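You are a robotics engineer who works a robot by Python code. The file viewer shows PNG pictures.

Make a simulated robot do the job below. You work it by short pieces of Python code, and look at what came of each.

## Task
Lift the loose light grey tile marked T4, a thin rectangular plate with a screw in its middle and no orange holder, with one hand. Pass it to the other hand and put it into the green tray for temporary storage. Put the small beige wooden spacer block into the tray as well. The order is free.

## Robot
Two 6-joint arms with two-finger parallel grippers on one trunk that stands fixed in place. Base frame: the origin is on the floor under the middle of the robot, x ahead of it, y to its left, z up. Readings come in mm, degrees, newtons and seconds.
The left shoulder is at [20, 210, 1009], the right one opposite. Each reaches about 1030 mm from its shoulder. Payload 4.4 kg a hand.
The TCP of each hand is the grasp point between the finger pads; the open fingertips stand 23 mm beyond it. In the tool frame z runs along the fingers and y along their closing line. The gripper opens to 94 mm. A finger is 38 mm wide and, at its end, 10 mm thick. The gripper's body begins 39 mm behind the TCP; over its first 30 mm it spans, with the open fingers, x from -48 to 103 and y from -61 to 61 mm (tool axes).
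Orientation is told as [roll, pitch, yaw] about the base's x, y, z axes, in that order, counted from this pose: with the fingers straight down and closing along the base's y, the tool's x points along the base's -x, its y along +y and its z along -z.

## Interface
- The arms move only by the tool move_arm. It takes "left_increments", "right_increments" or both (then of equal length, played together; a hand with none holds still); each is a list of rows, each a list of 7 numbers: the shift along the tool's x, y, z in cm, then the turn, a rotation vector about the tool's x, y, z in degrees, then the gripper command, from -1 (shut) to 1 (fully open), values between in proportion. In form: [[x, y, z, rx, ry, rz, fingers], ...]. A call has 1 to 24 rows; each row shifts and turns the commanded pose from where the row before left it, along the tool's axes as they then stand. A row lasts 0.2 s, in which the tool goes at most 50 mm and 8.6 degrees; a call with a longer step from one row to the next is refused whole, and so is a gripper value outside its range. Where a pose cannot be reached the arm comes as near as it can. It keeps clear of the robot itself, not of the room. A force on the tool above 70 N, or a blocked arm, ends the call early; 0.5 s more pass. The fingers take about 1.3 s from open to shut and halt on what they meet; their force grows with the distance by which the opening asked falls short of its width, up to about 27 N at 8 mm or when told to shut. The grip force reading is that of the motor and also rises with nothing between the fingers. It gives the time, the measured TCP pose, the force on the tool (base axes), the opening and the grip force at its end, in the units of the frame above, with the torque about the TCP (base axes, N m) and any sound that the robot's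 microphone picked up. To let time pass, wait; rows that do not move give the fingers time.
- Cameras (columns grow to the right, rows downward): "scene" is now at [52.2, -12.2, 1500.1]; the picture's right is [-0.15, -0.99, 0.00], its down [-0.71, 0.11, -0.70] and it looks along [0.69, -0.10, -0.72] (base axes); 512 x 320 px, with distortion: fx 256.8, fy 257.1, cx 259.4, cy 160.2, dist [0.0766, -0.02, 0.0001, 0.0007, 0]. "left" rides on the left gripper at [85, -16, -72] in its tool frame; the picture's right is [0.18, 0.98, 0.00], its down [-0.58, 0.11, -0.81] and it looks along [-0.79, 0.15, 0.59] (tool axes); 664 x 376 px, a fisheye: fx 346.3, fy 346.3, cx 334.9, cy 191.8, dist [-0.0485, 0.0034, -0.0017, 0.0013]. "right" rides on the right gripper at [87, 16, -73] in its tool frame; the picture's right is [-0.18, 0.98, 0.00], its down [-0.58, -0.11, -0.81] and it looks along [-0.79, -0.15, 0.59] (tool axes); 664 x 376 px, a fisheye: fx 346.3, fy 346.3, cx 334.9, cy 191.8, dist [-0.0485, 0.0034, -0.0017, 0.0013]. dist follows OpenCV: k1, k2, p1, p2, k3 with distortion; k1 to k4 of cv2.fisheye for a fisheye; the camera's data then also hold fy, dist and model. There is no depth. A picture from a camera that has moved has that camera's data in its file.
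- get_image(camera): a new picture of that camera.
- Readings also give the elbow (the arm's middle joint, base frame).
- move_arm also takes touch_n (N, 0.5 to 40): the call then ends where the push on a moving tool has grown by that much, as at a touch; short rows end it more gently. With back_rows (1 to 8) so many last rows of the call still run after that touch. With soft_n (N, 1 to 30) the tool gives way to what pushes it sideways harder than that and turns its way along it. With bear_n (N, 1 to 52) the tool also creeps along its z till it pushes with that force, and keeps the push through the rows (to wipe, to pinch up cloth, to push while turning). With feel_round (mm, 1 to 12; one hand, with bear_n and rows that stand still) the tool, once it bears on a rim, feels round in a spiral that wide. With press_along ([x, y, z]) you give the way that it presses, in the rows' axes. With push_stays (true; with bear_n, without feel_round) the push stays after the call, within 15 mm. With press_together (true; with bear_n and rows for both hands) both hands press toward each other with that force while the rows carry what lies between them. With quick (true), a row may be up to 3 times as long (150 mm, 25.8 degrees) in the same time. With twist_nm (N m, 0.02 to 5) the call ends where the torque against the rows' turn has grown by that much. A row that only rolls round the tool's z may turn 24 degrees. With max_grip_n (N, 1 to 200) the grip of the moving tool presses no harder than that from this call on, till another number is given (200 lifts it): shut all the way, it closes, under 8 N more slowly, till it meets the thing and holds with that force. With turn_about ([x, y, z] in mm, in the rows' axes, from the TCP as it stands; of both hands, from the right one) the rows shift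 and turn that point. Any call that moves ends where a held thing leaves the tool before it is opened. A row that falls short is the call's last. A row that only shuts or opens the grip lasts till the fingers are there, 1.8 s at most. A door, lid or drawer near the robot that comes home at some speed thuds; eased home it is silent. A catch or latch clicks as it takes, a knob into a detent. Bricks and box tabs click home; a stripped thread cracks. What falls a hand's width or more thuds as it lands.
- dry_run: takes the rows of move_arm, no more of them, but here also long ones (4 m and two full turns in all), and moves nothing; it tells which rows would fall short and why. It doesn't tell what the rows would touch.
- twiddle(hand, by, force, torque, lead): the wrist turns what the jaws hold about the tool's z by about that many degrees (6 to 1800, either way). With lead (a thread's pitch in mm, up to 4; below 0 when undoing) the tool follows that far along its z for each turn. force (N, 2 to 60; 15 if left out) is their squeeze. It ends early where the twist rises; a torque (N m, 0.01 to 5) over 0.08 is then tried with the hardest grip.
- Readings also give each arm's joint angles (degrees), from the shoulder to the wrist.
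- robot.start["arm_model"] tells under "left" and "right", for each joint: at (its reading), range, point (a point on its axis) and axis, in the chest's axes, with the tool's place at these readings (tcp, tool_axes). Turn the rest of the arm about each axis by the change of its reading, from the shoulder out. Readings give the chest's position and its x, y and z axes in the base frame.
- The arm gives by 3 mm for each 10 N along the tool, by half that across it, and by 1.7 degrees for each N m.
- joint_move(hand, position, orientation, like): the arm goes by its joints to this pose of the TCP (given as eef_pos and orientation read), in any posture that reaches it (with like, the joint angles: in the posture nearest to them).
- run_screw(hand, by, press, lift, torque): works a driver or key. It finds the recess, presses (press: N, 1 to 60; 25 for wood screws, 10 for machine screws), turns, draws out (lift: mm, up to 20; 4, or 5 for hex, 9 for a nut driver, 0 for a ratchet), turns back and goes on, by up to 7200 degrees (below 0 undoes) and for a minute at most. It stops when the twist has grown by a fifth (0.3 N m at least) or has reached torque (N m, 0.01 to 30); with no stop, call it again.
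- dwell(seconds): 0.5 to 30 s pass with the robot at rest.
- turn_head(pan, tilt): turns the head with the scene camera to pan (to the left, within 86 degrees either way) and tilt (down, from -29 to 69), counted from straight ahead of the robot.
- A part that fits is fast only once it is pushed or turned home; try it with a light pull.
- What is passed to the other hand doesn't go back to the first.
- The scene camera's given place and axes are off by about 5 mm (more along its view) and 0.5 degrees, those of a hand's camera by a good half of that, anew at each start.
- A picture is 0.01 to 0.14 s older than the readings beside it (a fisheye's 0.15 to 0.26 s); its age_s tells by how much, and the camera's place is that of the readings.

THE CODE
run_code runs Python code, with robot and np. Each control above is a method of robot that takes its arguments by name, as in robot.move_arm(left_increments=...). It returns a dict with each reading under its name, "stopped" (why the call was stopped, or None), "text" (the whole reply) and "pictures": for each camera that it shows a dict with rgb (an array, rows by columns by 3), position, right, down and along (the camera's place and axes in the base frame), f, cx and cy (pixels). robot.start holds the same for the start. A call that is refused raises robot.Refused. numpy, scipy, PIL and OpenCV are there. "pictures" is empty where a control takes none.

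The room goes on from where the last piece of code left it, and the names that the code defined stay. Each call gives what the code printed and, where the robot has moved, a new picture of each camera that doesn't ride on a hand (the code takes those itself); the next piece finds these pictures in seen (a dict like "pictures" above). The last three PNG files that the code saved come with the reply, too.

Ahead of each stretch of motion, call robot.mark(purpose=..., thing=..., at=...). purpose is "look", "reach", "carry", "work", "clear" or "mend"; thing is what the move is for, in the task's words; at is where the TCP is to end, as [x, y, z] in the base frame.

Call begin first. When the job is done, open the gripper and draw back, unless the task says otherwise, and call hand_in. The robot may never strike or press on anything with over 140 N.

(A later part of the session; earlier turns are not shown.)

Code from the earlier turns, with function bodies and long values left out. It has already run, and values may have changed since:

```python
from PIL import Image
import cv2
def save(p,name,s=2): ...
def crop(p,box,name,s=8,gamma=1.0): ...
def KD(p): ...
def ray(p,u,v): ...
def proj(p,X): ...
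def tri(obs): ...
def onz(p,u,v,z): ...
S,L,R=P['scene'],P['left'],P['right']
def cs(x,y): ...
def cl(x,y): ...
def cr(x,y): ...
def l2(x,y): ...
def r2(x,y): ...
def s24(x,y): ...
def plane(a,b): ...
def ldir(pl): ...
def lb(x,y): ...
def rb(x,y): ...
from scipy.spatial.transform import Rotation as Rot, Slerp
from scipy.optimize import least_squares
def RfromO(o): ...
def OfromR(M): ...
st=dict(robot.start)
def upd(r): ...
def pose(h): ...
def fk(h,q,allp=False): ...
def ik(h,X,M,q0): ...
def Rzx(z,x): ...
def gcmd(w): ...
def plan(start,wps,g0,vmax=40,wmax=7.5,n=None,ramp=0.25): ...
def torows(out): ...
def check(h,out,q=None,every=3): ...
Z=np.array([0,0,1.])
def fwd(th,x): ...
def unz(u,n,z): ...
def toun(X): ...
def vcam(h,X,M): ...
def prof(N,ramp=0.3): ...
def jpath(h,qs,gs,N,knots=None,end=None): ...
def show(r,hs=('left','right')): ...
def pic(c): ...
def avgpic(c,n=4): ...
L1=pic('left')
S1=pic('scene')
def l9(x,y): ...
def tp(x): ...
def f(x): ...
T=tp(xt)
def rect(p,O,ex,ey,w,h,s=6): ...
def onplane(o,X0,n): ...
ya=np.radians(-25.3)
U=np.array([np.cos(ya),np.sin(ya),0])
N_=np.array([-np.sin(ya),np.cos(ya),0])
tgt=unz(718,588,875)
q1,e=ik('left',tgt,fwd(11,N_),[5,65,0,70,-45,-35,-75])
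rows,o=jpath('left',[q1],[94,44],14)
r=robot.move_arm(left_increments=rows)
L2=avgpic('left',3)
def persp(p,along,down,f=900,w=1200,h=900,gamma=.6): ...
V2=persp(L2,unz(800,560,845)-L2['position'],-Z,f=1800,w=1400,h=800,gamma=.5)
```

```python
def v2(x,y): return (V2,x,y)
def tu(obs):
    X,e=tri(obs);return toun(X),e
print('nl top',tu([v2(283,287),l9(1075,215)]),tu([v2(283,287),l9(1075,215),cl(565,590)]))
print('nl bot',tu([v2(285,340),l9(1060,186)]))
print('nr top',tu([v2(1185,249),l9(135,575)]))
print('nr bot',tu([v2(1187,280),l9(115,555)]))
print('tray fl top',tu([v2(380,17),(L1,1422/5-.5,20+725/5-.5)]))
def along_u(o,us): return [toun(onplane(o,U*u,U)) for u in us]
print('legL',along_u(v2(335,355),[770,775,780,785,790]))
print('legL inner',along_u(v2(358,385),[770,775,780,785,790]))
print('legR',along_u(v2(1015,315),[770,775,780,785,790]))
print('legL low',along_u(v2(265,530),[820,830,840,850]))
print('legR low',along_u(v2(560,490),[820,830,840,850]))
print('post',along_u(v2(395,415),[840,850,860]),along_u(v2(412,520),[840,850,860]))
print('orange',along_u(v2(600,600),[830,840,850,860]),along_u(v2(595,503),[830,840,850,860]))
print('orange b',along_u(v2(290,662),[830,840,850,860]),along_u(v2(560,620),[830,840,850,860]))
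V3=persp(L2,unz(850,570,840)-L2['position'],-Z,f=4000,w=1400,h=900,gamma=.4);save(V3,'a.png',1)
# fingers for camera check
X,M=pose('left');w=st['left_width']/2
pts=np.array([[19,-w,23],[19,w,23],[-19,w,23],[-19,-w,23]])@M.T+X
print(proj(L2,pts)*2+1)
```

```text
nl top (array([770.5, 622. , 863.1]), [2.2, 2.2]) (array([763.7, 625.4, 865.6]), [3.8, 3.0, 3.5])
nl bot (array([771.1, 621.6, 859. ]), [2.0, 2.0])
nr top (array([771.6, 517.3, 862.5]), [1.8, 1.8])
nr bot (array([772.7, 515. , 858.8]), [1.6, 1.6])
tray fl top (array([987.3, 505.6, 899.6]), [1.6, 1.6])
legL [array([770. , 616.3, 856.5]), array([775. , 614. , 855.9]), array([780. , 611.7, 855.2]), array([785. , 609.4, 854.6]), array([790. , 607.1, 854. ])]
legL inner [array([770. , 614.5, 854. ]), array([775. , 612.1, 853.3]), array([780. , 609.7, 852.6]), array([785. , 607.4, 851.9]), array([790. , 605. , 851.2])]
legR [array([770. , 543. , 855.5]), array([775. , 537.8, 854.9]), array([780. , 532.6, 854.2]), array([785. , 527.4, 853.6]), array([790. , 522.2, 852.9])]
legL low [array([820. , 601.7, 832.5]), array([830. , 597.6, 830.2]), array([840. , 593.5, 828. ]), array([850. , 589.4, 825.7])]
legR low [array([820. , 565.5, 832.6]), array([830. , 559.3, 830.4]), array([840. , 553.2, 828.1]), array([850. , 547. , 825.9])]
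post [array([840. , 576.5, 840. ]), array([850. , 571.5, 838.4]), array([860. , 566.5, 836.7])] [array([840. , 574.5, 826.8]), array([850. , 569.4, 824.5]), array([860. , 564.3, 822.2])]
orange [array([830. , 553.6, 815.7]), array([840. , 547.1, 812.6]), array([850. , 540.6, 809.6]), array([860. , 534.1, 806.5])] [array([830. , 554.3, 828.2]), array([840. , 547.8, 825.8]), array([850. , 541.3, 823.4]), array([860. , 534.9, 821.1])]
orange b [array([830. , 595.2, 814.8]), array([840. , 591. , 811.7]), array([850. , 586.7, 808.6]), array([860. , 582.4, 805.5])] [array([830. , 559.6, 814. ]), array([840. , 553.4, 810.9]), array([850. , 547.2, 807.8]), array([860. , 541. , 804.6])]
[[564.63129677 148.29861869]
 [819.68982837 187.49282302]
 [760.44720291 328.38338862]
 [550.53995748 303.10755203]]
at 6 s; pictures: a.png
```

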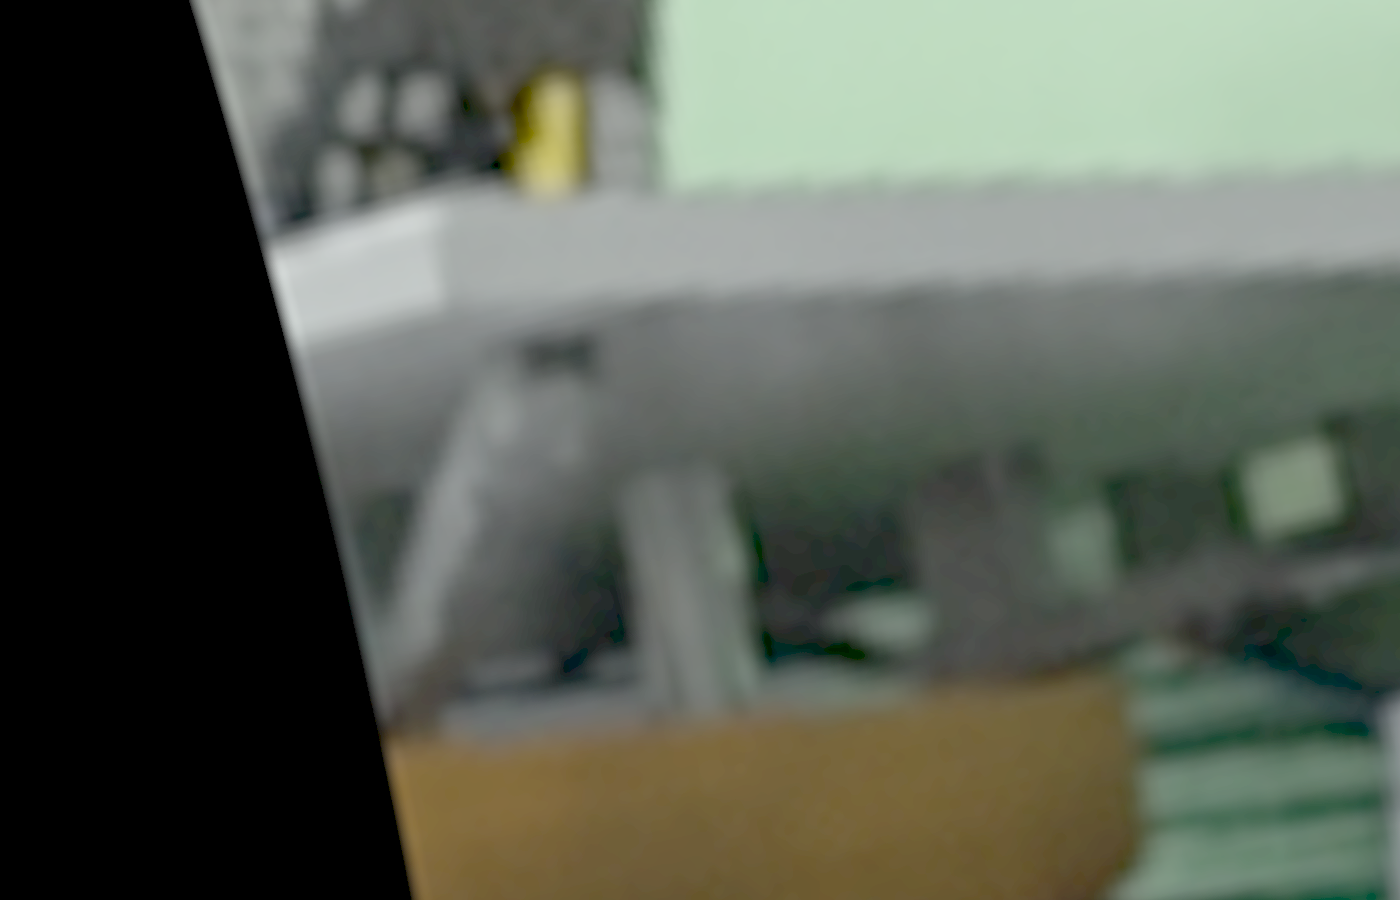

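```python
def blob(p,u,v,r=12):
    g=cv2.GaussianBlur(p['rgb'].astype(np.float32).mean(2),(0,0),.7)
    best=None;ang=np.linspace(0,2*np.pi,40,endpoint=False)
    from scipy.ndimage import map_coordinates as mc
    for du in np.arange(-2,2.1,.25):
        for dv in np.arange(-2,2.1,.25):
            for rr in np.arange(6,10,.5):
                s=mc(g,[v+dv+rr*np.sin(ang),u+du+rr*np.cos(ang)],order=1).mean()
                if best is None or s<best[0]:best=(s,u+du,v+dv,rr)
    return best[1:3]
def l5(x,y): return (L1,x/5-.5,20+y/5-.5)
def L22(x,y): return (L2,x/2-.5,y/2-.5)
def fromV(V,p,x,y):
    o,d=ray(V,x,y);return (p,*proj(p,o+100*d)[0])
scrL=[blob(L2,x/2-.5,y/2-.5) for x,y in [(353,493),(512,514),(890,541),(1005,542)]]
scrR=[blob(R,x/2-.5,y/2-.5) for x,y in [(318,582),(446,585),(876,559),(1049,532)]]
def toolcam(h): return vcam(h,np.zeros(3),np.eye(3))
for h,sc in (('left',scrL),('right',scrR)):
    print(h,sc,[onplane((toolcam(h),*s),np.array([20.,0,0]),np.array([1.,0,0])).round(1) for s in sc])
for p,n in ((S,'scene'),(S1,'scene'),(L,'left'),(L1,'left'),(L2,'left'),(R,'right')):p['name']=n
TL,TR=toolcam('left'),toolcam('right');TL['name']='left';TR['name']='right'
PTS={'nl':[fromV(V2,L2,283,287),l9(1075,215),cl(565,590),cr(596,545),s24(160,597)],
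'nlb':[fromV(V2,L2,285,340),l9(1060,186)],
'nr':[fromV(V2,L2,1185,249),l9(135,575)],
'beam':[cs(110,548),cl(738,375),cr(598,392)],
'beamb':[cs(131,615),cl(763,260)],
'screw':[l9(767,540),s24(735,445)],
'b0':[lb(247,338),rb(380,330),l5(142,770)],'b1':[lb(412,398),rb(655,405),l5(183,738)],'b2':[lb(402,572),rb(562,608),l5(235,752)],'b3':[lb(243,512),rb(297,522),l5(190,782)],
'bc':[cs(1067,692),lb(392,395),rb(457,408),l5(187,715)],
'estop':[(S,940/3-.5,329/3-.5),r2(568,361)],
'dot':[(S,1071/3-.5,515/3-.5),r2(417,171)],
'dot2':[(S,300/3-.5,522/3-.5),l2(874,240),cr(553,221)],
'dot3':[(S,443/3-.5,380/3-.5),l2(717,412),cr(527,748)],
}
def corr(p,e):
    q=dict(p);B=np.array([p['right'],p['down'],p['along']]).T;B2=B@Rot.from_rotvec(np.radians(e[3:])).as_matrix()
    q.update(position=p['position']+B@e[:3],right=B2[:,0],down=B2[:,1],along=B2[:,2]);return q
def BA():
    names=list(PTS);X0=np.concatenate([tri(PTS[k])[0] for k in names])
    def f(x):
        E={'left':x[0:6],'right':x[6:12],'scene':x[12:18]};res=[x[:12]/np.tile([2,2,2,.25,.25,.25],2),x[12:18]/np.array([4,4,6,.4,.4,.4])]
        sx,sz,y1,y2=x[18:22];sp=np.array([[sx,y,sz] for y in (-y2,-y1,y1,y2)])
        res+=[((proj(corr(TL,E['left']),sp)-scrL)/.5).ravel(),((proj(corr(TR,E['right']),sp)-scrR)/.5).ravel()]
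        for i,k in enumerate(names):
            for p,u,v in PTS[k]: res.append((proj(corr(p,E[p['name']]),x[22+3*i:25+3*i])[0]-(u,v))/.7)
        return np.concatenate(res)
    s=least_squares(f,np.r_[np.zeros(18),20,-45,20,36,X0],loss='soft_l1')
    print(s.x[:22].round(2),'cost',s.cost,np.abs(s.fun).max());return {'left':s.x[0:6],'right':s.x[6:12],'scene':s.x[12:18]},{k:s.x[22+3*i:25+3*i] for i,k in enumerate(names)},s
for k in PTS:print(k,tri(PTS[k]))
E,W,s=BA()
for k in W:print(k,W[k].round(1),toun(W[k]))
print(s.fun.round(1))
```

```text
left [(np.float64(174.0), np.float64(245.0)), (np.float64(253.5), np.float64(256.5)), (np.float64(445.5), np.float64(271.0)), (np.float64(504.0), np.float64(271.75))] [array([ 20. , -37.6, -42.3]), array([ 20. , -20.1, -42.5]), array([ 20. ,  22.8, -42.7]), array([ 20. ,  40.4, -42.8])]
right [(np.float64(159.5), np.float64(288.5)), (np.float64(223.5), np.float64(290.0)), (np.float64(435.5), np.float64(281.0)), (np.float64(522.0), np.float64(267.5))] [array([ 20. , -41.3, -47.9]), array([ 20. , -22.1, -47.8]), array([ 20. ,  24.2, -48.7]), array([ 20. ,  43.5, -48.7])]
nl (array([958.4, 238.1, 865.6]), [3.8, 2.4, 4.1, 2.6, 3.9])
nlb (array([962.8, 232.4, 859. ]), [2.0, 2.0])
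nr (array([918.7, 137.9, 862.5]), [1.8, 1.8])
beam (array([944. , 269.2, 809.1]), [3.3, 2.4, 4.0])
beamb (array([950.1, 270.2, 765.7]), [0.8, 0.8])
screw (array([1021.1,  147. ,  847.5]), [1.0, 1.0])
b0 (array([ 756. , -157.3,  831.5]), [2.7, 4.2, 3.9])
b1 (array([ 768.2, -129.2,  831.9]), [3.2, 4.7, 4.6])
b2 (array([ 789.6, -139.7,  833.5]), [4.2, 3.3, 3.7])
b3 (array([ 776.6, -167. ,  833.1]), [4.4, 3.7, 3.2])
bc (array([ 773.8, -150.1,  818.8]), [3.8, 4.4, 4.3, 2.7])
estop (array([1312.7, -528.1,  585.9]), [0.6, 0.6])
dot (array([1262.8, -947. ,    4.9]), [1.4, 1.4])
dot2 (array([1481.1,  954.3,   48.2]), [5.7, 8.1, 10.7])
dot3 (array([1315.6,  478.8,  648.5]), [78.7, 49.6, 36.0])
[ -0.7    2.92  -6.28   0.82  -0.01  -0.09  -2.04  -1.13   3.1   -0.22  -0.05  -0.37  -0.17   1.86  -0.4   -0.11   0.1   -0.39  23.59 -47.7   21.39  39.07] cost 71.87315988358807 23.936724741017933
nl [959.6 237.  861. ] [766.3 624.4 861. ]
nlb [961.5 235.  856.7] [768.9 623.4 856.7]
nr [917.5 137.1 859.9] [770.9 516.1 859.9]
beam [944.8 267.5 801.7] [739.8 645.6 801.7]
beamb [941.4 267.7 765.1] [736.7 644.4 765.1]
screw [1018.5  147.6  842. ] [857.7 568.7 842. ]
b0 [ 752.1 -162.9  831.6] [749.6 174.1 831.6]
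b1 [ 764.2 -135.2  831.7] [748.7 204.4 831.7]
b2 [ 786.2 -145.7  833.2] [773.  204.2 833.2]
b3 [ 773.4 -172.8  832.8] [773.  174.3 832.8]
bc [ 769.6 -153.6  818.6] [761.4 190.  818.6]
estop [1396.  -562.8  522.3] [1502.6   87.7  522.3]
dot [1304.9 -987.2  -48.6] [1601.6 -334.9  -48.6]
dot2 [1485.9  960.3   20.5] [ 933.  1503.2   20.5]
dot3 [1397.8  534.1  616.9] [1035.5 1080.2  616.9]
[ -0.3   1.5  -3.1   3.3  -0.   -0.4  -1.   -0.6   1.6  -0.9  -0.2  -1.5  -0.    0.5  -0.1  -0.3   0.2  -1.   -1.    0.6   1.    0.1  -0.3  -0.4   0.   -0.2
   0.1   0.7  -0.3   2.2   0.6  -2.1  -0.9  -0.5  -0.1   0.2   0.2  -1.5  -1.3   0.6   0.6   1.7  -0.   -0.1  -0.    0.    0.1   0.   -0.1   0.    0.1   0.1
   0.3   0.3   0.1  -0.5   0.1   1.3   0.   -0.1   0.   -0.    0.1   0.1   0.    0.3   0.4   0.1  -0.1   0.   -0.2   0.2  -0.4   0.1   0.1   0.6  -0.6  -0.6
  -0.9  -0.2   0.2  -0.6   1.6  -0.   -0.2  -1.    0.1  -0.2   2.    0.4  -0.    0.4  -0.1  -0.2   0.   -0.3   0.9   0.4  -0.2  -0.1  -0.1  -0.    0.1  -0.
   0.1  -0.    1.7   0.8   0.4   0.2   0.4   0.3 -23.1 -23.9  -0.4   0.2  -0.5  -4.4]
at 6 s; pictures: none, as the robot has not moved
```

```python
PTS.pop('dot3',None)
h2=lambda l:np.array(l)/2-.5
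scrL=h2([(353,493),(512,514),(890,541),(1005,542)]);scrR=h2([(318,582),(446,585),(876,559),(1049,532)])
finL=h2([(431,153),(921,230),(856,345)]);finR=h2([(414,229),(945,150),(485,355)])
def BA():
    names=list(PTS);X0=np.concatenate([tri(PTS[k])[0] for k in names])
    def f(x):
        E={'left':x[0:6],'right':x[6:12],'scene':x[12:18]};res=[x[:12]/np.tile([2,2,3,.25,.25,.25],2),x[12:18]/np.array([4,4,6,.4,.4,.4])]
        sx,sz,y1,y2,fa,fy,fz=x[18:25];sp=np.array([[sx,y,sz] for y in (-y2,-y1,y1,y2)])
        res+=[[(fy-47)/1,(fz-23)/1.5]]
        res+=[((proj(corr(TL,E['left']),sp)-scrL)/.7).ravel(),((proj(corr(TR,E['right']),sp)-scrR)/.7).ravel()]
        res+=[((proj(corr(TL,E['left']),[[fa,-fy,fz],[fa,fy,fz],[-fa,fy,fz]])-finL)/1.).ravel(),((proj(corr(TR,E['right']),[[fa,-fy,fz],[fa,fy,fz],[-fa,-fy,fz]])-finR)/1.).ravel()]
        for i,k in enumerate(names):
            Xk=x[25+3*i:28+3*i]
            if k.startswith('dot'):res.append([Xk[2]/10])
            for p,u,v in PTS[k]: res.append((proj(corr(p,E[p['name']]),Xk)[0]-(u,v))/(1.5 if p is L2 else .7))
        return np.concatenate(res)
    s=least_squares(f,np.r_[np.zeros(18),20,-45,20,36,17,47,23,X0],loss='soft_l1')
    print(s.x[:25].round(2),'cost',s.cost,np.abs(s.fun).max());return {'left':s.x[0:6],'right':s.x[6:12],'scene':s.x[12:18]},{k:s.x[25+3*i:28+3*i] for i,k in enumerate(names)},s
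E,W,s=BA()
for k in W:print(k,W[k].round(1),toun(W[k]))
```

```text
[ -0.53   1.59  -8.89   0.44   0.09   0.08  -2.13  -1.45   2.22  -0.02  -0.18   0.18  -1.04   0.99   0.34  -0.2    0.1   -0.18  25.44 -48.09  21.4   39.01
  18.46  47.01  21.32] cost 15.271710399452214 2.9645820775906127
nl [961.2 237.4 861.1] [767.5 625.4 861.1]
nlb [962.7 235.8 856.7] [769.6 624.5 856.7]
nr [917.4 137.8 860.1] [770.5 516.6 860.1]
beam [946.5 268.5 802.4] [740.9 647.2 802.4]
beamb [945.  268.8 762.9] [739.5 646.9 762.9]
screw [1020.   147.5  842.1] [859.1 569.2 842.1]
b0 [ 751.1 -161.6  831.2] [748.1 174.9 831.2]
b1 [ 763.3 -133.9  831.4] [747.3 205.1 831.4]
b2 [ 785.1 -144.7  833. ] [771.7 204.7 833. ]
b3 [ 772.2 -171.6  832.6] [771.5 174.8 832.6]
bc [ 768.6 -152.4  818.4] [760.  190.6 818.4]
estop [1368.8 -554.9  536.9] [1474.6   83.3  536.9]
dot [1261.9 -952.4   -0.9] [1547.9 -321.8   -0.9]
dot2 [1509.2  979.5    4.1] [ 945.9 1530.5    4.1]
at 6 s; pictures: none, as the robot has not moved
```

```python
G=unz(775,573,858.3)
rows,o=plan(pose('left'),[(G,fwd(11.5,N_),28)],44,n=7,ramp=.35)
print(np.round(rows,2))
robot.mark(purpose='reach',thing='light grey tile T4',at=G.round().tolist())
r=robot.move_arm(left_increments=rows);show(r,['left'])
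L3=pic('left');L3['name']='left';save(L3,'a.png')
if r['stopped'] is None and np.linalg.norm(pose('left')[0]-G)<3 and np.linalg.norm(r['left_contact_force'])<2.5:
    r=robot.move_arm(left_increments=[[0,0,0,0,0,0,-1]]);show(r,['left'])
    L4=pic('left');L4['name']='left';save(L4,'b.png')
```

```text
[[-0.08 -0.02  0.26  0.02 -0.01 -0.   -0.08]
 [-0.23 -0.06  0.79  0.05 -0.02 -0.01 -0.12]
 [-0.37 -0.09  1.28  0.09 -0.03 -0.02 -0.2 ]
 [-0.37 -0.09  1.28  0.09 -0.03 -0.02 -0.27]
 [-0.37 -0.09  1.28  0.09 -0.03 -0.02 -0.34]
 [-0.23 -0.05  0.79  0.05 -0.02 -0.01 -0.39]
 [-0.07 -0.02  0.26  0.02 -0.01 -0.   -0.4 ]]
stopped None t 7.9
left [946.3, 186.4, 860.5] [775.9 572.9 860.5] [78.3, 0.0, -115.4] F [0.1, -0.4, 0.2] M [-0.02, 0.0, 0.02] w 27.6 g 0.1 q [2.6, 70.1, 0.0, 66.7, -41.9, -33.0, -80.3]
  > left joints allow a turn about the tool's z of: [90.0, -250.0]
stopped None t 8.7
left [946.2, 186.4, 860.0] [775.8 572.9 860. ] [78.3, 0.0, -115.4] F [0.0, -0.3, -0.9] M [0.07, 0.07, 0.0] w 4.0 g 27.5 q [2.6, 70.1, 0.0, 66.7, -41.9, -33.0, -80.2]
  > left joints allow a turn about the tool's z of: [90.0, -250.0]
at 9 s; pictures: scene, a.png, b.png
```

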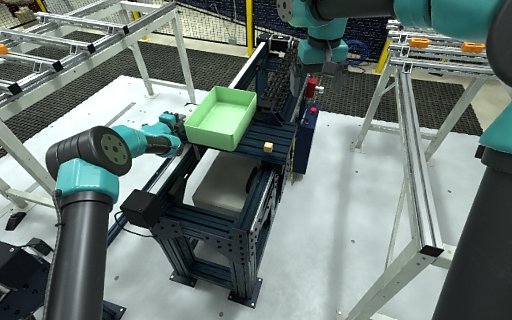

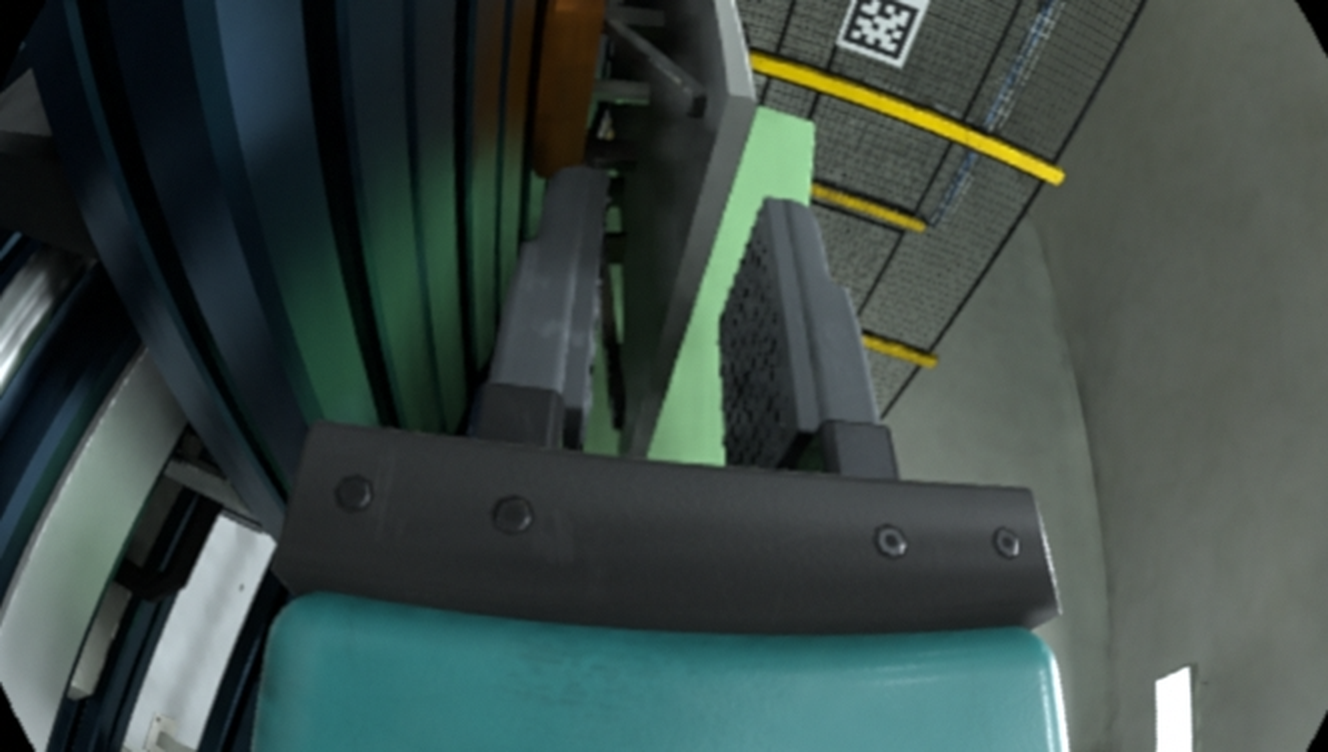

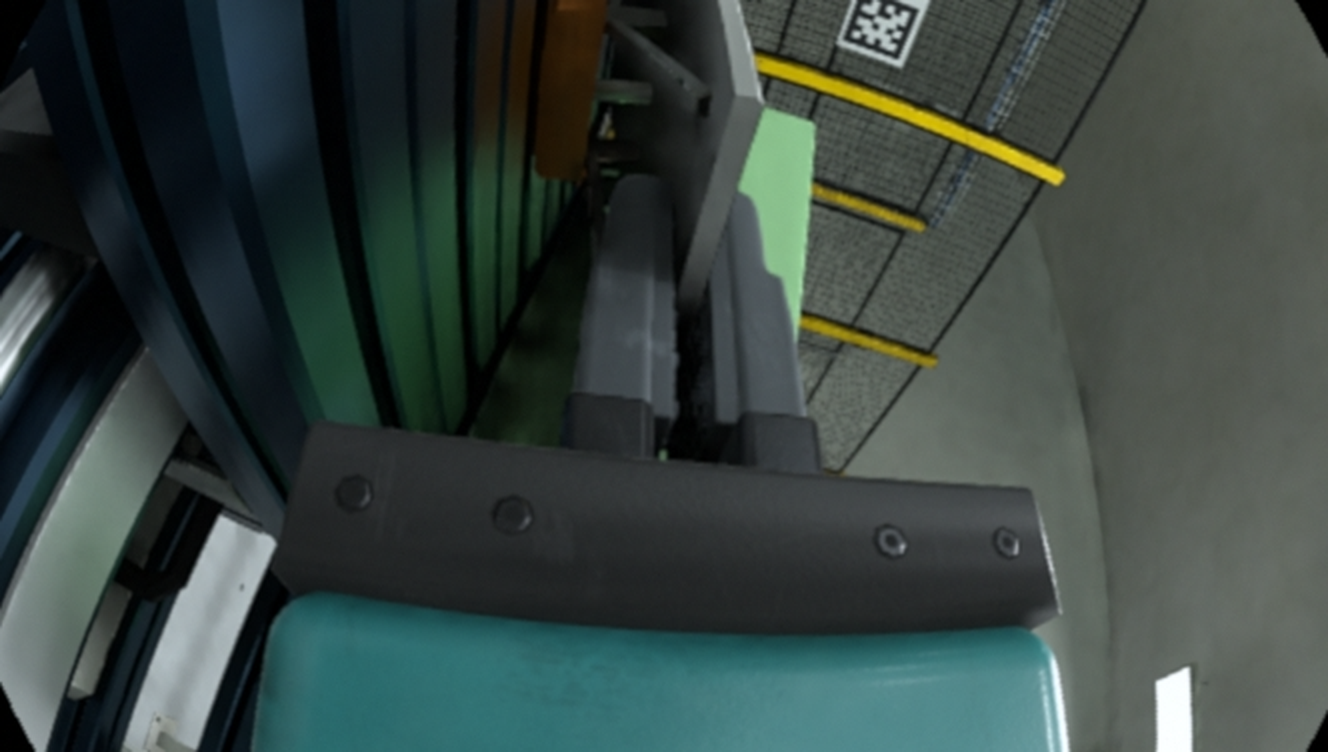

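```python
al=unz(850,565,825)-L3['position']
A=persp(L3,al,-Z,f=2200,w=1200,h=600,gamma=.45);B=persp(L4,al,-Z,f=2200,w=1200,h=600,gamma=.45)
Image.fromarray(np.vstack([A['rgb'],B['rgb']])).save('a.png')
```

```text
at 9 s; pictures: a.png
```

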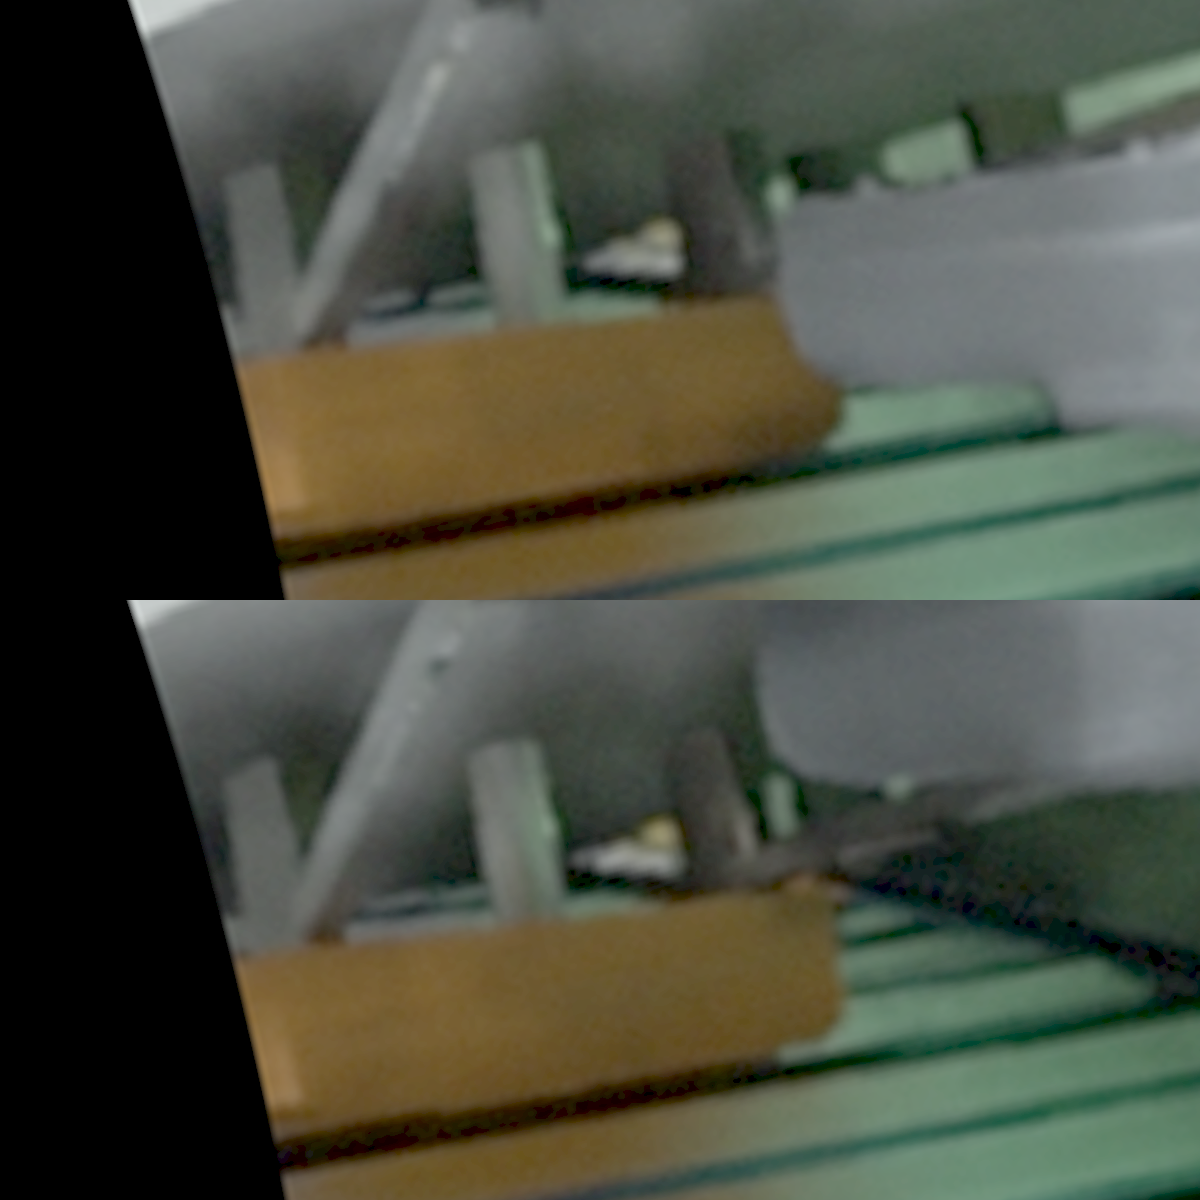

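```python
def C(o): return (corr(o[0],E[o[0]['name']]),o[1],o[2])
rim={'near':[l5(280,817),l5(500,665),l5(780,510),l2(125,125),l2(330,217),r2(1060,155),r2(1180,217),cs(330,500),cs(720,585)],
'right':[l5(290,838),l5(590,872),l2(105,150),l2(110,340),r2(862,385),r2(930,297),cs(760,555),cs(945,220)],
'left':[l5(1105,565),l5(1400,715),r2(1180,250),r2(1115,322),cs(320,470),cs(570,160),L22(776,130),L22(724,450)],
'far':[l5(1040,862),l5(1400,738),l2(130,365),l2(230,407),r2(880,402),r2(960,411),cs(610,147),cs(930,198)]}
def fitrim(rim):
    def f(x):
        a=np.radians(x[5]);u=U*np.cos(a)+N_*np.sin(a);n=np.cross(Z,u);res=[]
        for k,ax,val in (('near',u,x[0]),('far',u,x[1]),('right',n,x[2]),('left',n,x[3])):
            for o in rim[k]:
                p,d=ray(*C(o));m=np.cross(d,np.cross(Z,ax));m/=np.linalg.norm(m);res.append((ax*val+Z*x[4]-p)@m)
        return res
    s=least_squares(f,[705,990,318,506,897,0],loss='soft_l1');x=s.x;print(x.round(1),s.fun.round(1))
    a=np.radians(x[5]);u=U*np.cos(a)+N_*np.sin(a);n=np.cross(Z,u)
    print([toun(u*i+n*j+Z*x[4]) for i in x[:2] for j in x[2:4]])
fitrim(rim)
print('bottom nr',tu([C(cs(748,730)),C(l2(172,60)),C(r2(997,91)),C(l5(255,480))]))
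print('bottom nl',tu([C(cs(345,640)),C(l5(855,80)),C(l2(378,145))]))
crop(L,(584,0,664,230),'a.png',4,.7)
ph=np.radians(22);MB=Rzx(np.sin(ph)*N_-np.cos(ph)*Z,N_);print(OfromR(MB))
rows,o=plan(pose('right'),[(unz(760,186,836),MB,50)],94);q=check('right',o)
rows,o=plan(o[-1],[(unz(770,398,846),MB,50)],94);q=check('right',o,q)
```

```text
[700.4 994.3 310.  506.  897.8   0.1] [-2.1  0.  -0.1  0.2 -2.3  0.3  0.9 -0.7  1.   0.6  0.5 -0.8  0.7 -2.4  1.6  0.5 -1.2 -0.3 -0.3 -0.8 -0.2  1.9  1.   0.6 -2.6 -0.2  0.3 -2.1 -1.4  1.5  0.8
  1.   0.3]
[array([699.9, 311.2, 897.8]), array([699.6, 507.1, 897.8]), array([993.8, 311.6, 897.8]), array([993.5, 507.6, 897.8])]
bottom nr (array([704.3, 315.8, 814. ]), [0.6, 0.5, 1.2, 0.9])
bottom nl (array([703. , 503.4, 816.1]), [0.8, 2.3, 2.4])
[   0.    22.  -115.3]
0 [ 593. -230. 1182.] [-17.  22.   0.  91. -20.  74.  23.] err 0.0 dq 0 elb [ 223. -297. 1423.] wr [ 593. -230. 1359.]
3 [ 603. -226. 1163.] [-16.  24.   0.  91. -19.  73.  28.] err 0.0 dq 3 elb [ 236. -294. 1417.] wr [ 604. -229. 1340.]
6 [ 630. -214. 1108.] [-13.  29.   0.  89. -16.  68.  43.] err 0.0 dq 6 elb [ 276. -286. 1395.] wr [ 636. -229. 1284.]
9 [ 663. -200. 1042.] [-11.  36.   0.  87. -11.  61.  62.] err 0.0 dq 6 elb [ 320. -279. 1363.] wr [ 669. -231. 1216.]
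12 [ 696. -186.  976.] [-8. 42.  0. 84. -6. 54. 81.] err 0.0 dq 6 elb [ 361. -272. 1325.] wr [ 695. -232. 1147.]
15 [ 729. -172.  910.] [ -6.  49.   0.  81.  -3.  46. 100.] err 0.0 dq 6 elb [ 398. -264. 1282.] wr [ 716. -228. 1078.]
18 [ 757. -161.  855.] [ -5.  55.   0.  77.  -1.  39. 115.] err 0.0 dq 4 elb [ 426. -255. 1240.] wr [ 733. -220. 1020.]
21 [ 767. -157.  836.] [ -5.  57.   0.  76.  -1.  38. 119.] err 0.0 dq 1 elb [ 435. -251. 1225.] wr [ 738. -217. 1000.]
0 [ 767. -157.  836.] [ -5.  57.   0.  76.  -1.  38. 119.] err 0.0 dq 0 elb [ 435. -251. 1225.] wr [ 738. -217. 1000.]
3 [800. -94. 839.] [ -9.  63.   0.  66.  -2.  42. 124.] err 0.0 dq 5 elb [ 450. -205. 1198.] wr [ 772. -154. 1003.]
6 [850.  -0. 844.] [-15.  75.   0.  43.  -3.  53. 130.] err 0.0 dq 10 elb [ 467. -126. 1127.] wr [ 821.  -61. 1008.]
8 [866.  31. 846.] [-17.  82.   0.  28.  -3.  61. 131.] err 0.0 dq 5 elb [ 470.  -92. 1078.] wr [ 838.  -29. 1010.]
at 9 s; pictures: a.png
```

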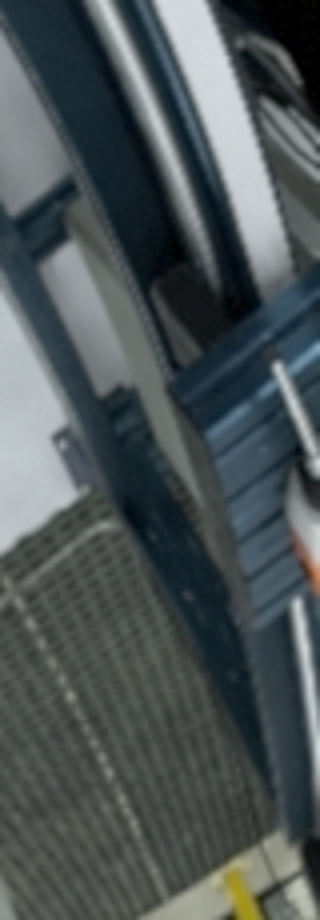

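```python
def horiz(yaw,pitchdown):
    y=np.radians(yaw);p=np.radians(pitchdown);return Rzx([np.cos(y)*np.cos(p),np.sin(y)*np.cos(p),-np.sin(p)],[-np.sin(y),np.cos(y),0])
HL=np.array([640,235,1025.]);ML=horiz(-90,-8)
rows,o=plan(pose('left'),[(unz(773,579,925),fwd(10,N_),0),(unz(730,588,1000),horiz(-30,3),0),(HL,ML,0)],0,vmax=32,wmax=6,ramp=.25)
print(len(rows));q=check('left',o)
tp_=np.array([[x,y,z] for x in (-57,52) for y,z in ((0,-7),(-20,180))]+[[x,-42,85] for x in (-32,28)])
for X,M,g in o[:16]:
    pts=np.array([toun(X+M@t) for t in tp_]);print(toun(X),'min n',pts[:,1].min(),'min z',pts[:,2].min())
d=robot.dry_run(left_increments=rows)['text'];print(d)
if d.startswith('every') and len(rows)<=24:
    robot.mark(purpose='carry',thing='light grey tile T4',at=HL.tolist())
    r=robot.move_arm(left_increments=rows);show(r,['left'])
    L5=avgpic('left',3);L5['name']='left';save(L5,'a.png')
    S5=avgpic('scene',3);S5['name']='scene';crop(S5,(100,60,260,170),'b.png',8)
```

```text
20
0 [946. 186. 860.] [  2.  70.   0.  66. -42. -33. -80.] err 0.0 dq 0 elb [ 474.  270. 1115.] wr [790. 261. 896.]
3 [946. 188. 889.] [  2.  68.   0.  68. -42. -32. -80.] err 0.0 dq 1 elb [ 468.  272. 1135.] wr [789. 262. 924.]
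6 [933. 208. 973.] [  2.  60.   0.  73. -46. -35. -75.] err 0.0 dq 4 elb [ 445.  294. 1189.] wr [777. 288. 994.]
9 [ 881.  224. 1008.] [  5.  53.   0.  84. -55. -49. -74.] err 0.0 dq 4 elb [ 418.  330. 1227.] wr [ 735.  326. 1008.]
12 [ 813.  231. 1018.] [ 10.  49.   0.  93. -70. -62. -69.] err 0.0 dq 6 elb [ 394.  368. 1245.] wr [ 696.  363. 1005.]
15 [ 727.  234. 1024.] [ 16.  46.   0.  99. -92. -77. -62.] err 0.0 dq 8 elb [ 370.  405. 1254.] wr [ 664.  398. 1003.]
18 [ 655.  235. 1025.] [  19.   44.    0.  102. -109.  -88.  -59.] err 0.0 dq 4 elb [ 356.  424. 1258.] wr [ 644.  410. 1001.]
20 [ 640.  235. 1025.] [  20.   44.    0.  102. -113.  -91.  -58.] err 0.0 dq 1 elb [ 353.  427. 1259.] wr [ 640.  410. 1000.]
[775.8 572.9 860. ] min n 515.6 min z 801.6
[775.8 573.  863.3] min n 515.8 min z 805.0
[775.6 573.4 873.3] min n 516.3 min z 815.1
[775.1 574.6 889.5] min n 517.6 min z 831.8
[773.9 577.1 911.4] min n 520.1 min z 854.6
[770.3 581.2 939.2] min n 523.2 min z 883.9
[754.7 586.8 973.3] min n 523.9 min z 921.5
[734.9 588.8 997.3] min n 519.3 min z 949.8
[ 718.2  584.7 1003.7] min n 508.0 min z 959.1
[ 700.3  579.2 1008.2] min n 493.3 min z 966.1
[ 680.7  572.6 1012.2] min n 475.5 min z 972.3
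[ 659.4  564.8 1015.6] min n 455.0 min z 977.7
[ 636.4  555.9 1018.4] min n 432.1 min z 982.3
[ 611.7  545.8 1020.7] min n 407.5 min z 986.2
[ 585.2  534.6 1022.4] min n 381.8 min z 989.4
[ 556.9  522.2 1023.7] min n 356.0 min z 991.9
every row is in reach
stopped None t 13.2
left [637.3, 235.1, 1022.7] [ 475.7  484.9 1022.7] [97.9, 0.8, -179.9] F [-0.6, -0.4, -1.5] M [0.17, -0.01, 0.0] w 4.0 g 27.1 q [19.7, 43.8, 0.0, 102.7, -113.1, -90.3, -59.4]
  > left joints allow a turn about the tool's z of: [110.0, -230.0]
at 13 s; pictures: scene, a.png, b.png
```

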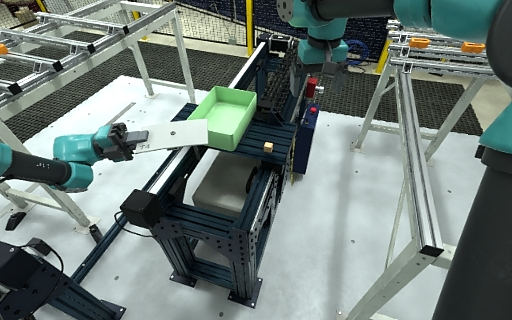

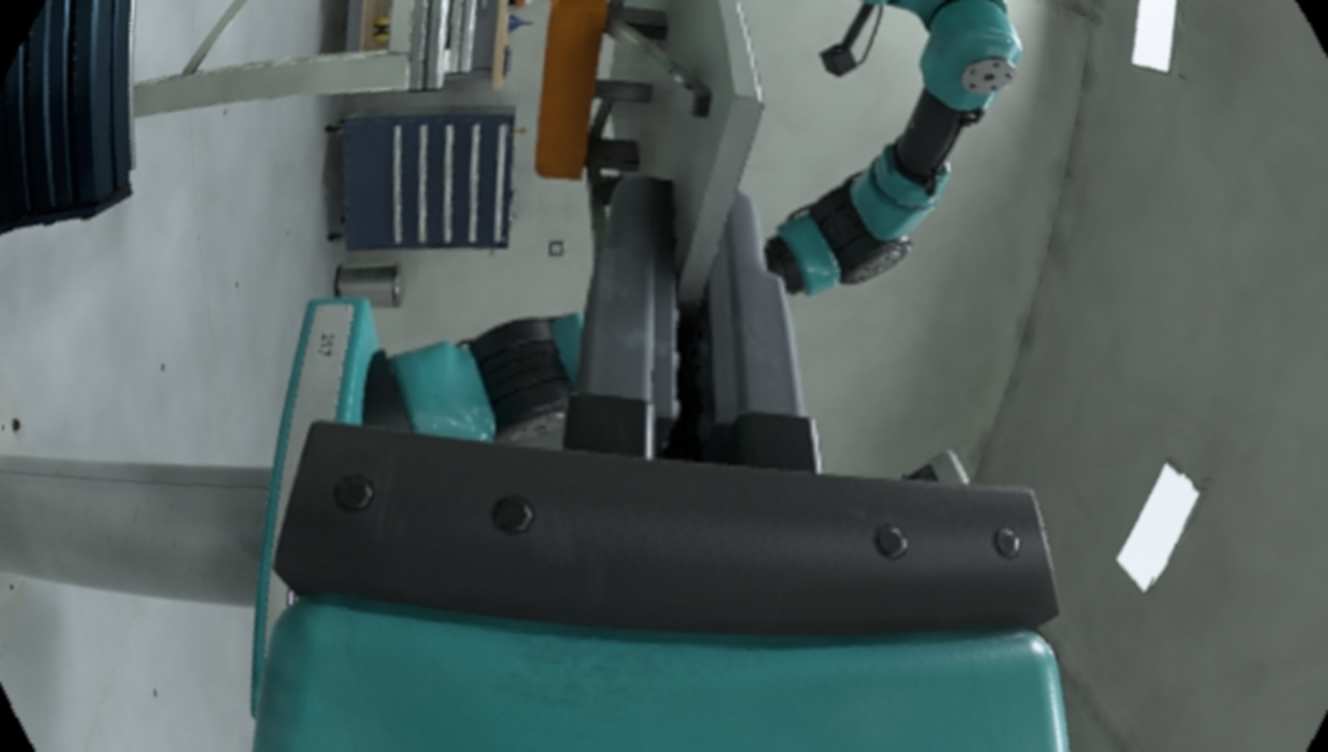

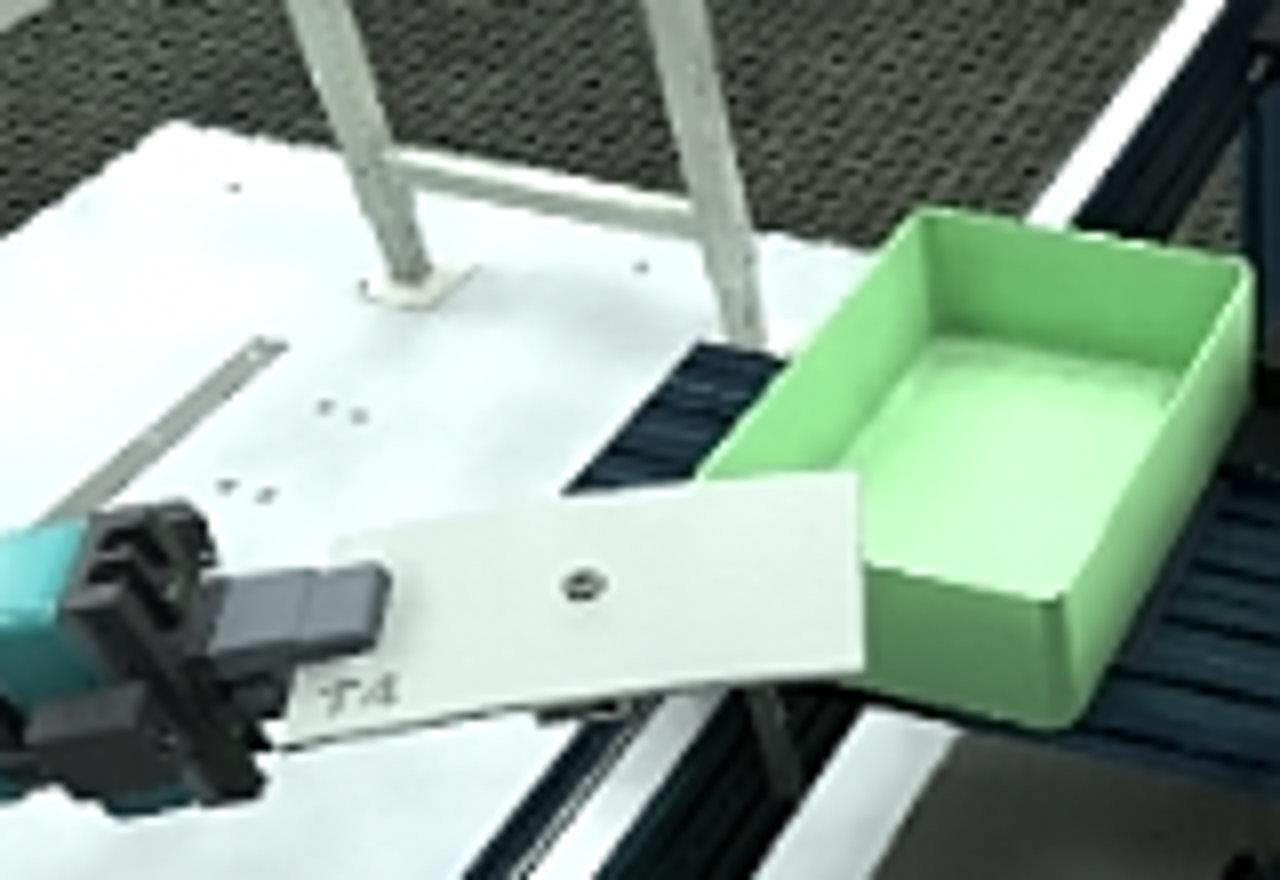

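```python
def s8(x,y): return C((S5,100+x/8-.5,60+y/8-.5))
for nm,xy,z in [('nr',(278,747),1024),('nl',(335,540),1024),('screw',(583,585),1033),('fr',(862,667),1030),('fl',(857,473),1030)]: print(nm,onz(*s8(*xy),z))
PB=unz(760,186,836)-MB[:,2]*65
rows,o=plan(pose('right'),[(PB,MB,56)],94,ramp=.25);print(len(rows),toun(PB))
d=robot.dry_run(right_increments=rows)['text'];print(d)
if d.startswith('every') and len(rows)<=24:
    robot.mark(purpose='reach',thing='beige wooden spacer block',at=PB.round().tolist())
    r=robot.move_arm(right_increments=rows);show(r,['right'])
    R1=avgpic('right',3);R1['name']='right';save(R1,'a.png')
```

```text
nr [ 577.6  238.2 1024. ]
nl [ 684.9  237.7 1024. ]
screw [ 636.5  146.  1033. ]
fr [ 583.9   51.5 1030. ]
fl [ 692.5   52.4 1030. ]
21 [760.  161.7 896.3]
every row is in reach
stopped None t 17.9
right [757.1, -180.1, 896.5] [761.4 160.7 896.5] [-0.1, 22.0, -115.4] F [-0.2, 0.9, 0.5] M [0.05, 0.0, 0.01] w 56.8 g 0.0 q [-4.9, 51.4, 0.0, 77.7, -1.0, 41.8, 119.3]
  > right joints allow a turn about the tool's z of: [50.0, -290.0]
at 18 s; pictures: scene, a.png
```

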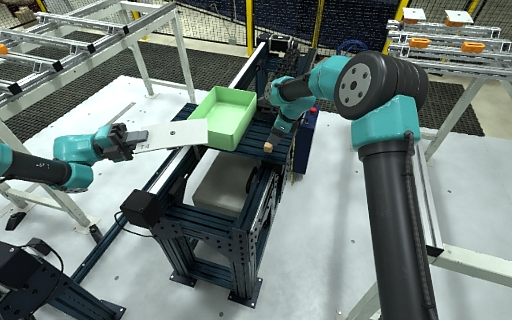

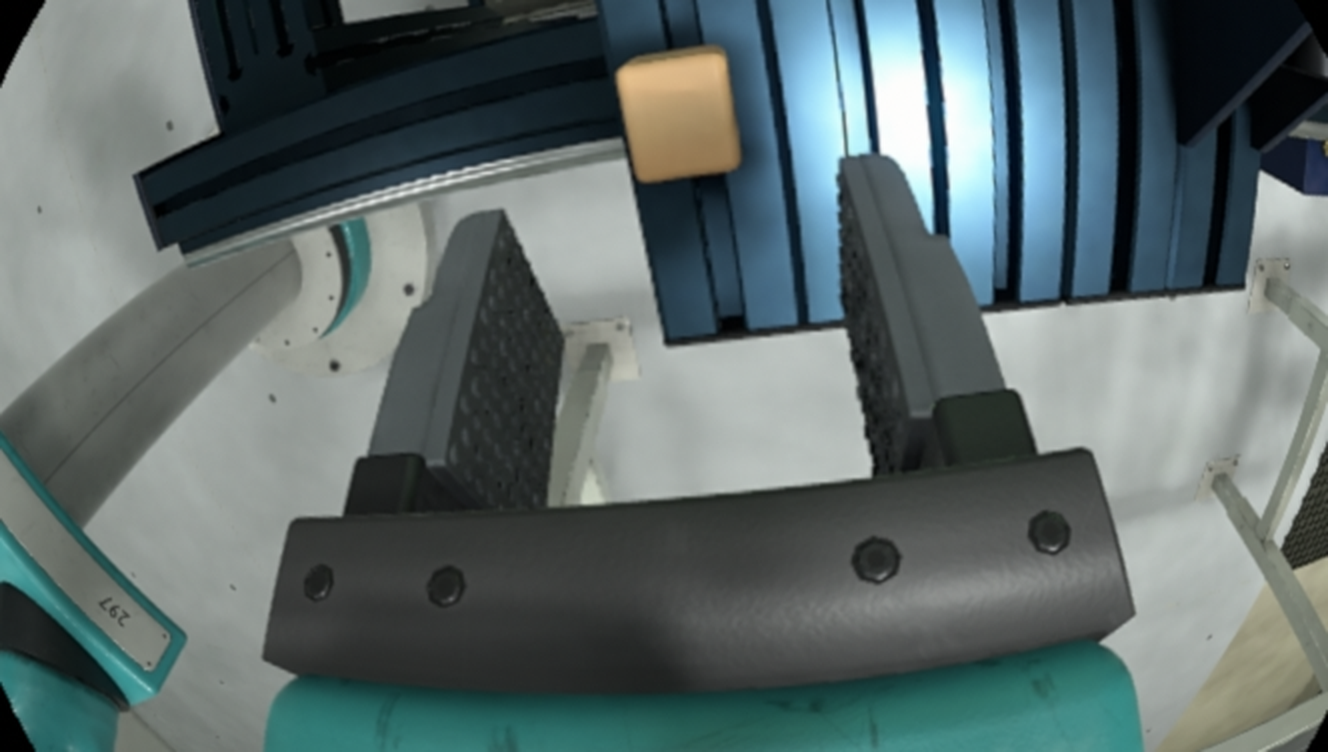

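```python
def R12(x,y): return (R1,x/2-.5,y/2-.5)
crop(R1,(295,10,385,105),'a.png',10)
cn={'b0':(637,185),'b1':(615,76),'b2':(728,57),'b3':(742,169)}
for k,xy in cn.items(): print(k,toun(onz(*C(R12(*xy)),832)),toun(W[k]));PTS[k].append(R12(*xy))
PTS['beamr']=[R12(667,343),cs(1218,802),r2(727,40)]
print(tri(PTS['beamr']));PTS.pop('beamr')
E,W,s=BA()
for k in W:print(k,W[k].round(1),toun(W[k]))
fitrim(rim)
```

```text
b0 [746.8 174.6 832. ] [748.1 174.9 831.2]
b1 [746.9 202.7 832. ] [747.3 205.1 831.4]
b2 [773.8 203.  832. ] [771.7 204.7 833. ]
b3 [772.8 174.8 832. ] [771.5 174.8 832.6]
(array([ 720.3, -213. ,  800.9]), [3.5, 3.8, 0.5])
[ -0.48   1.33  -9.29   0.37   0.05   0.07  -2.    -1.67   1.89  -0.05  -0.28   0.2   -1.19   1.16  -0.15  -0.19   0.15  -0.15  25.56 -48.05  21.5   39.19
  18.53  47.19  21.59] cost 20.579056823907592 3.095032632589133
nl [961.8 236.9 860.8] [768.3 625.2 860.8]
nlb [963.1 235.5 856.5] [770.  624.5 856.5]
nr [917.4 137.4 859.9] [770.7 516.3 859.9]
beam [947.6 268.1 801.7] [742.1 647.3 801.7]
beamb [946.2 268.3 762.1] [740.8 647.  762.1]
screw [1020.5  146.7  841.8] [859.9 568.8 841.8]
b0 [ 750.  -161.1  832.1] [746.9 174.9 832.1]
b1 [ 762.1 -135.5  831.9] [746.9 203.2 831.9]
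b2 [ 786.3 -146.9  832.2] [773.6 203.3 832.2]
b3 [ 773.4 -172.   832.1] [772.7 175.  832.1]
bc [ 768.4 -153.   818.4] [760.1 190.1 818.4]
estop [1371.6 -558.   534.7] [1478.5   81.7  534.7]
dot [1261.4 -954.8   -0.9] [1548.4 -324.1   -0.9]
dot2 [1512.7  979.7    2.1] [ 948.9 1532.1    2.1]
[700.3 995.  310.  506.2 897.7   0. ] [-1.9  0.3  0.2  0.1 -2.3  0.2  0.8 -0.8  0.9  0.6  0.5 -1.   0.5 -2.1  1.8  0.7 -1.1 -0.3 -0.2 -0.9 -0.1  1.8  0.9  0.6 -2.6 -0.3  0.3 -2.  -1.3  1.5  0.8
  1.1  0.4]
[array([700.1, 310.6, 897.7]), array([700. , 506.7, 897.7]), array([994.8, 310.8, 897.7]), array([994.6, 507. , 897.7])]
at 18 s; pictures: a.png
```

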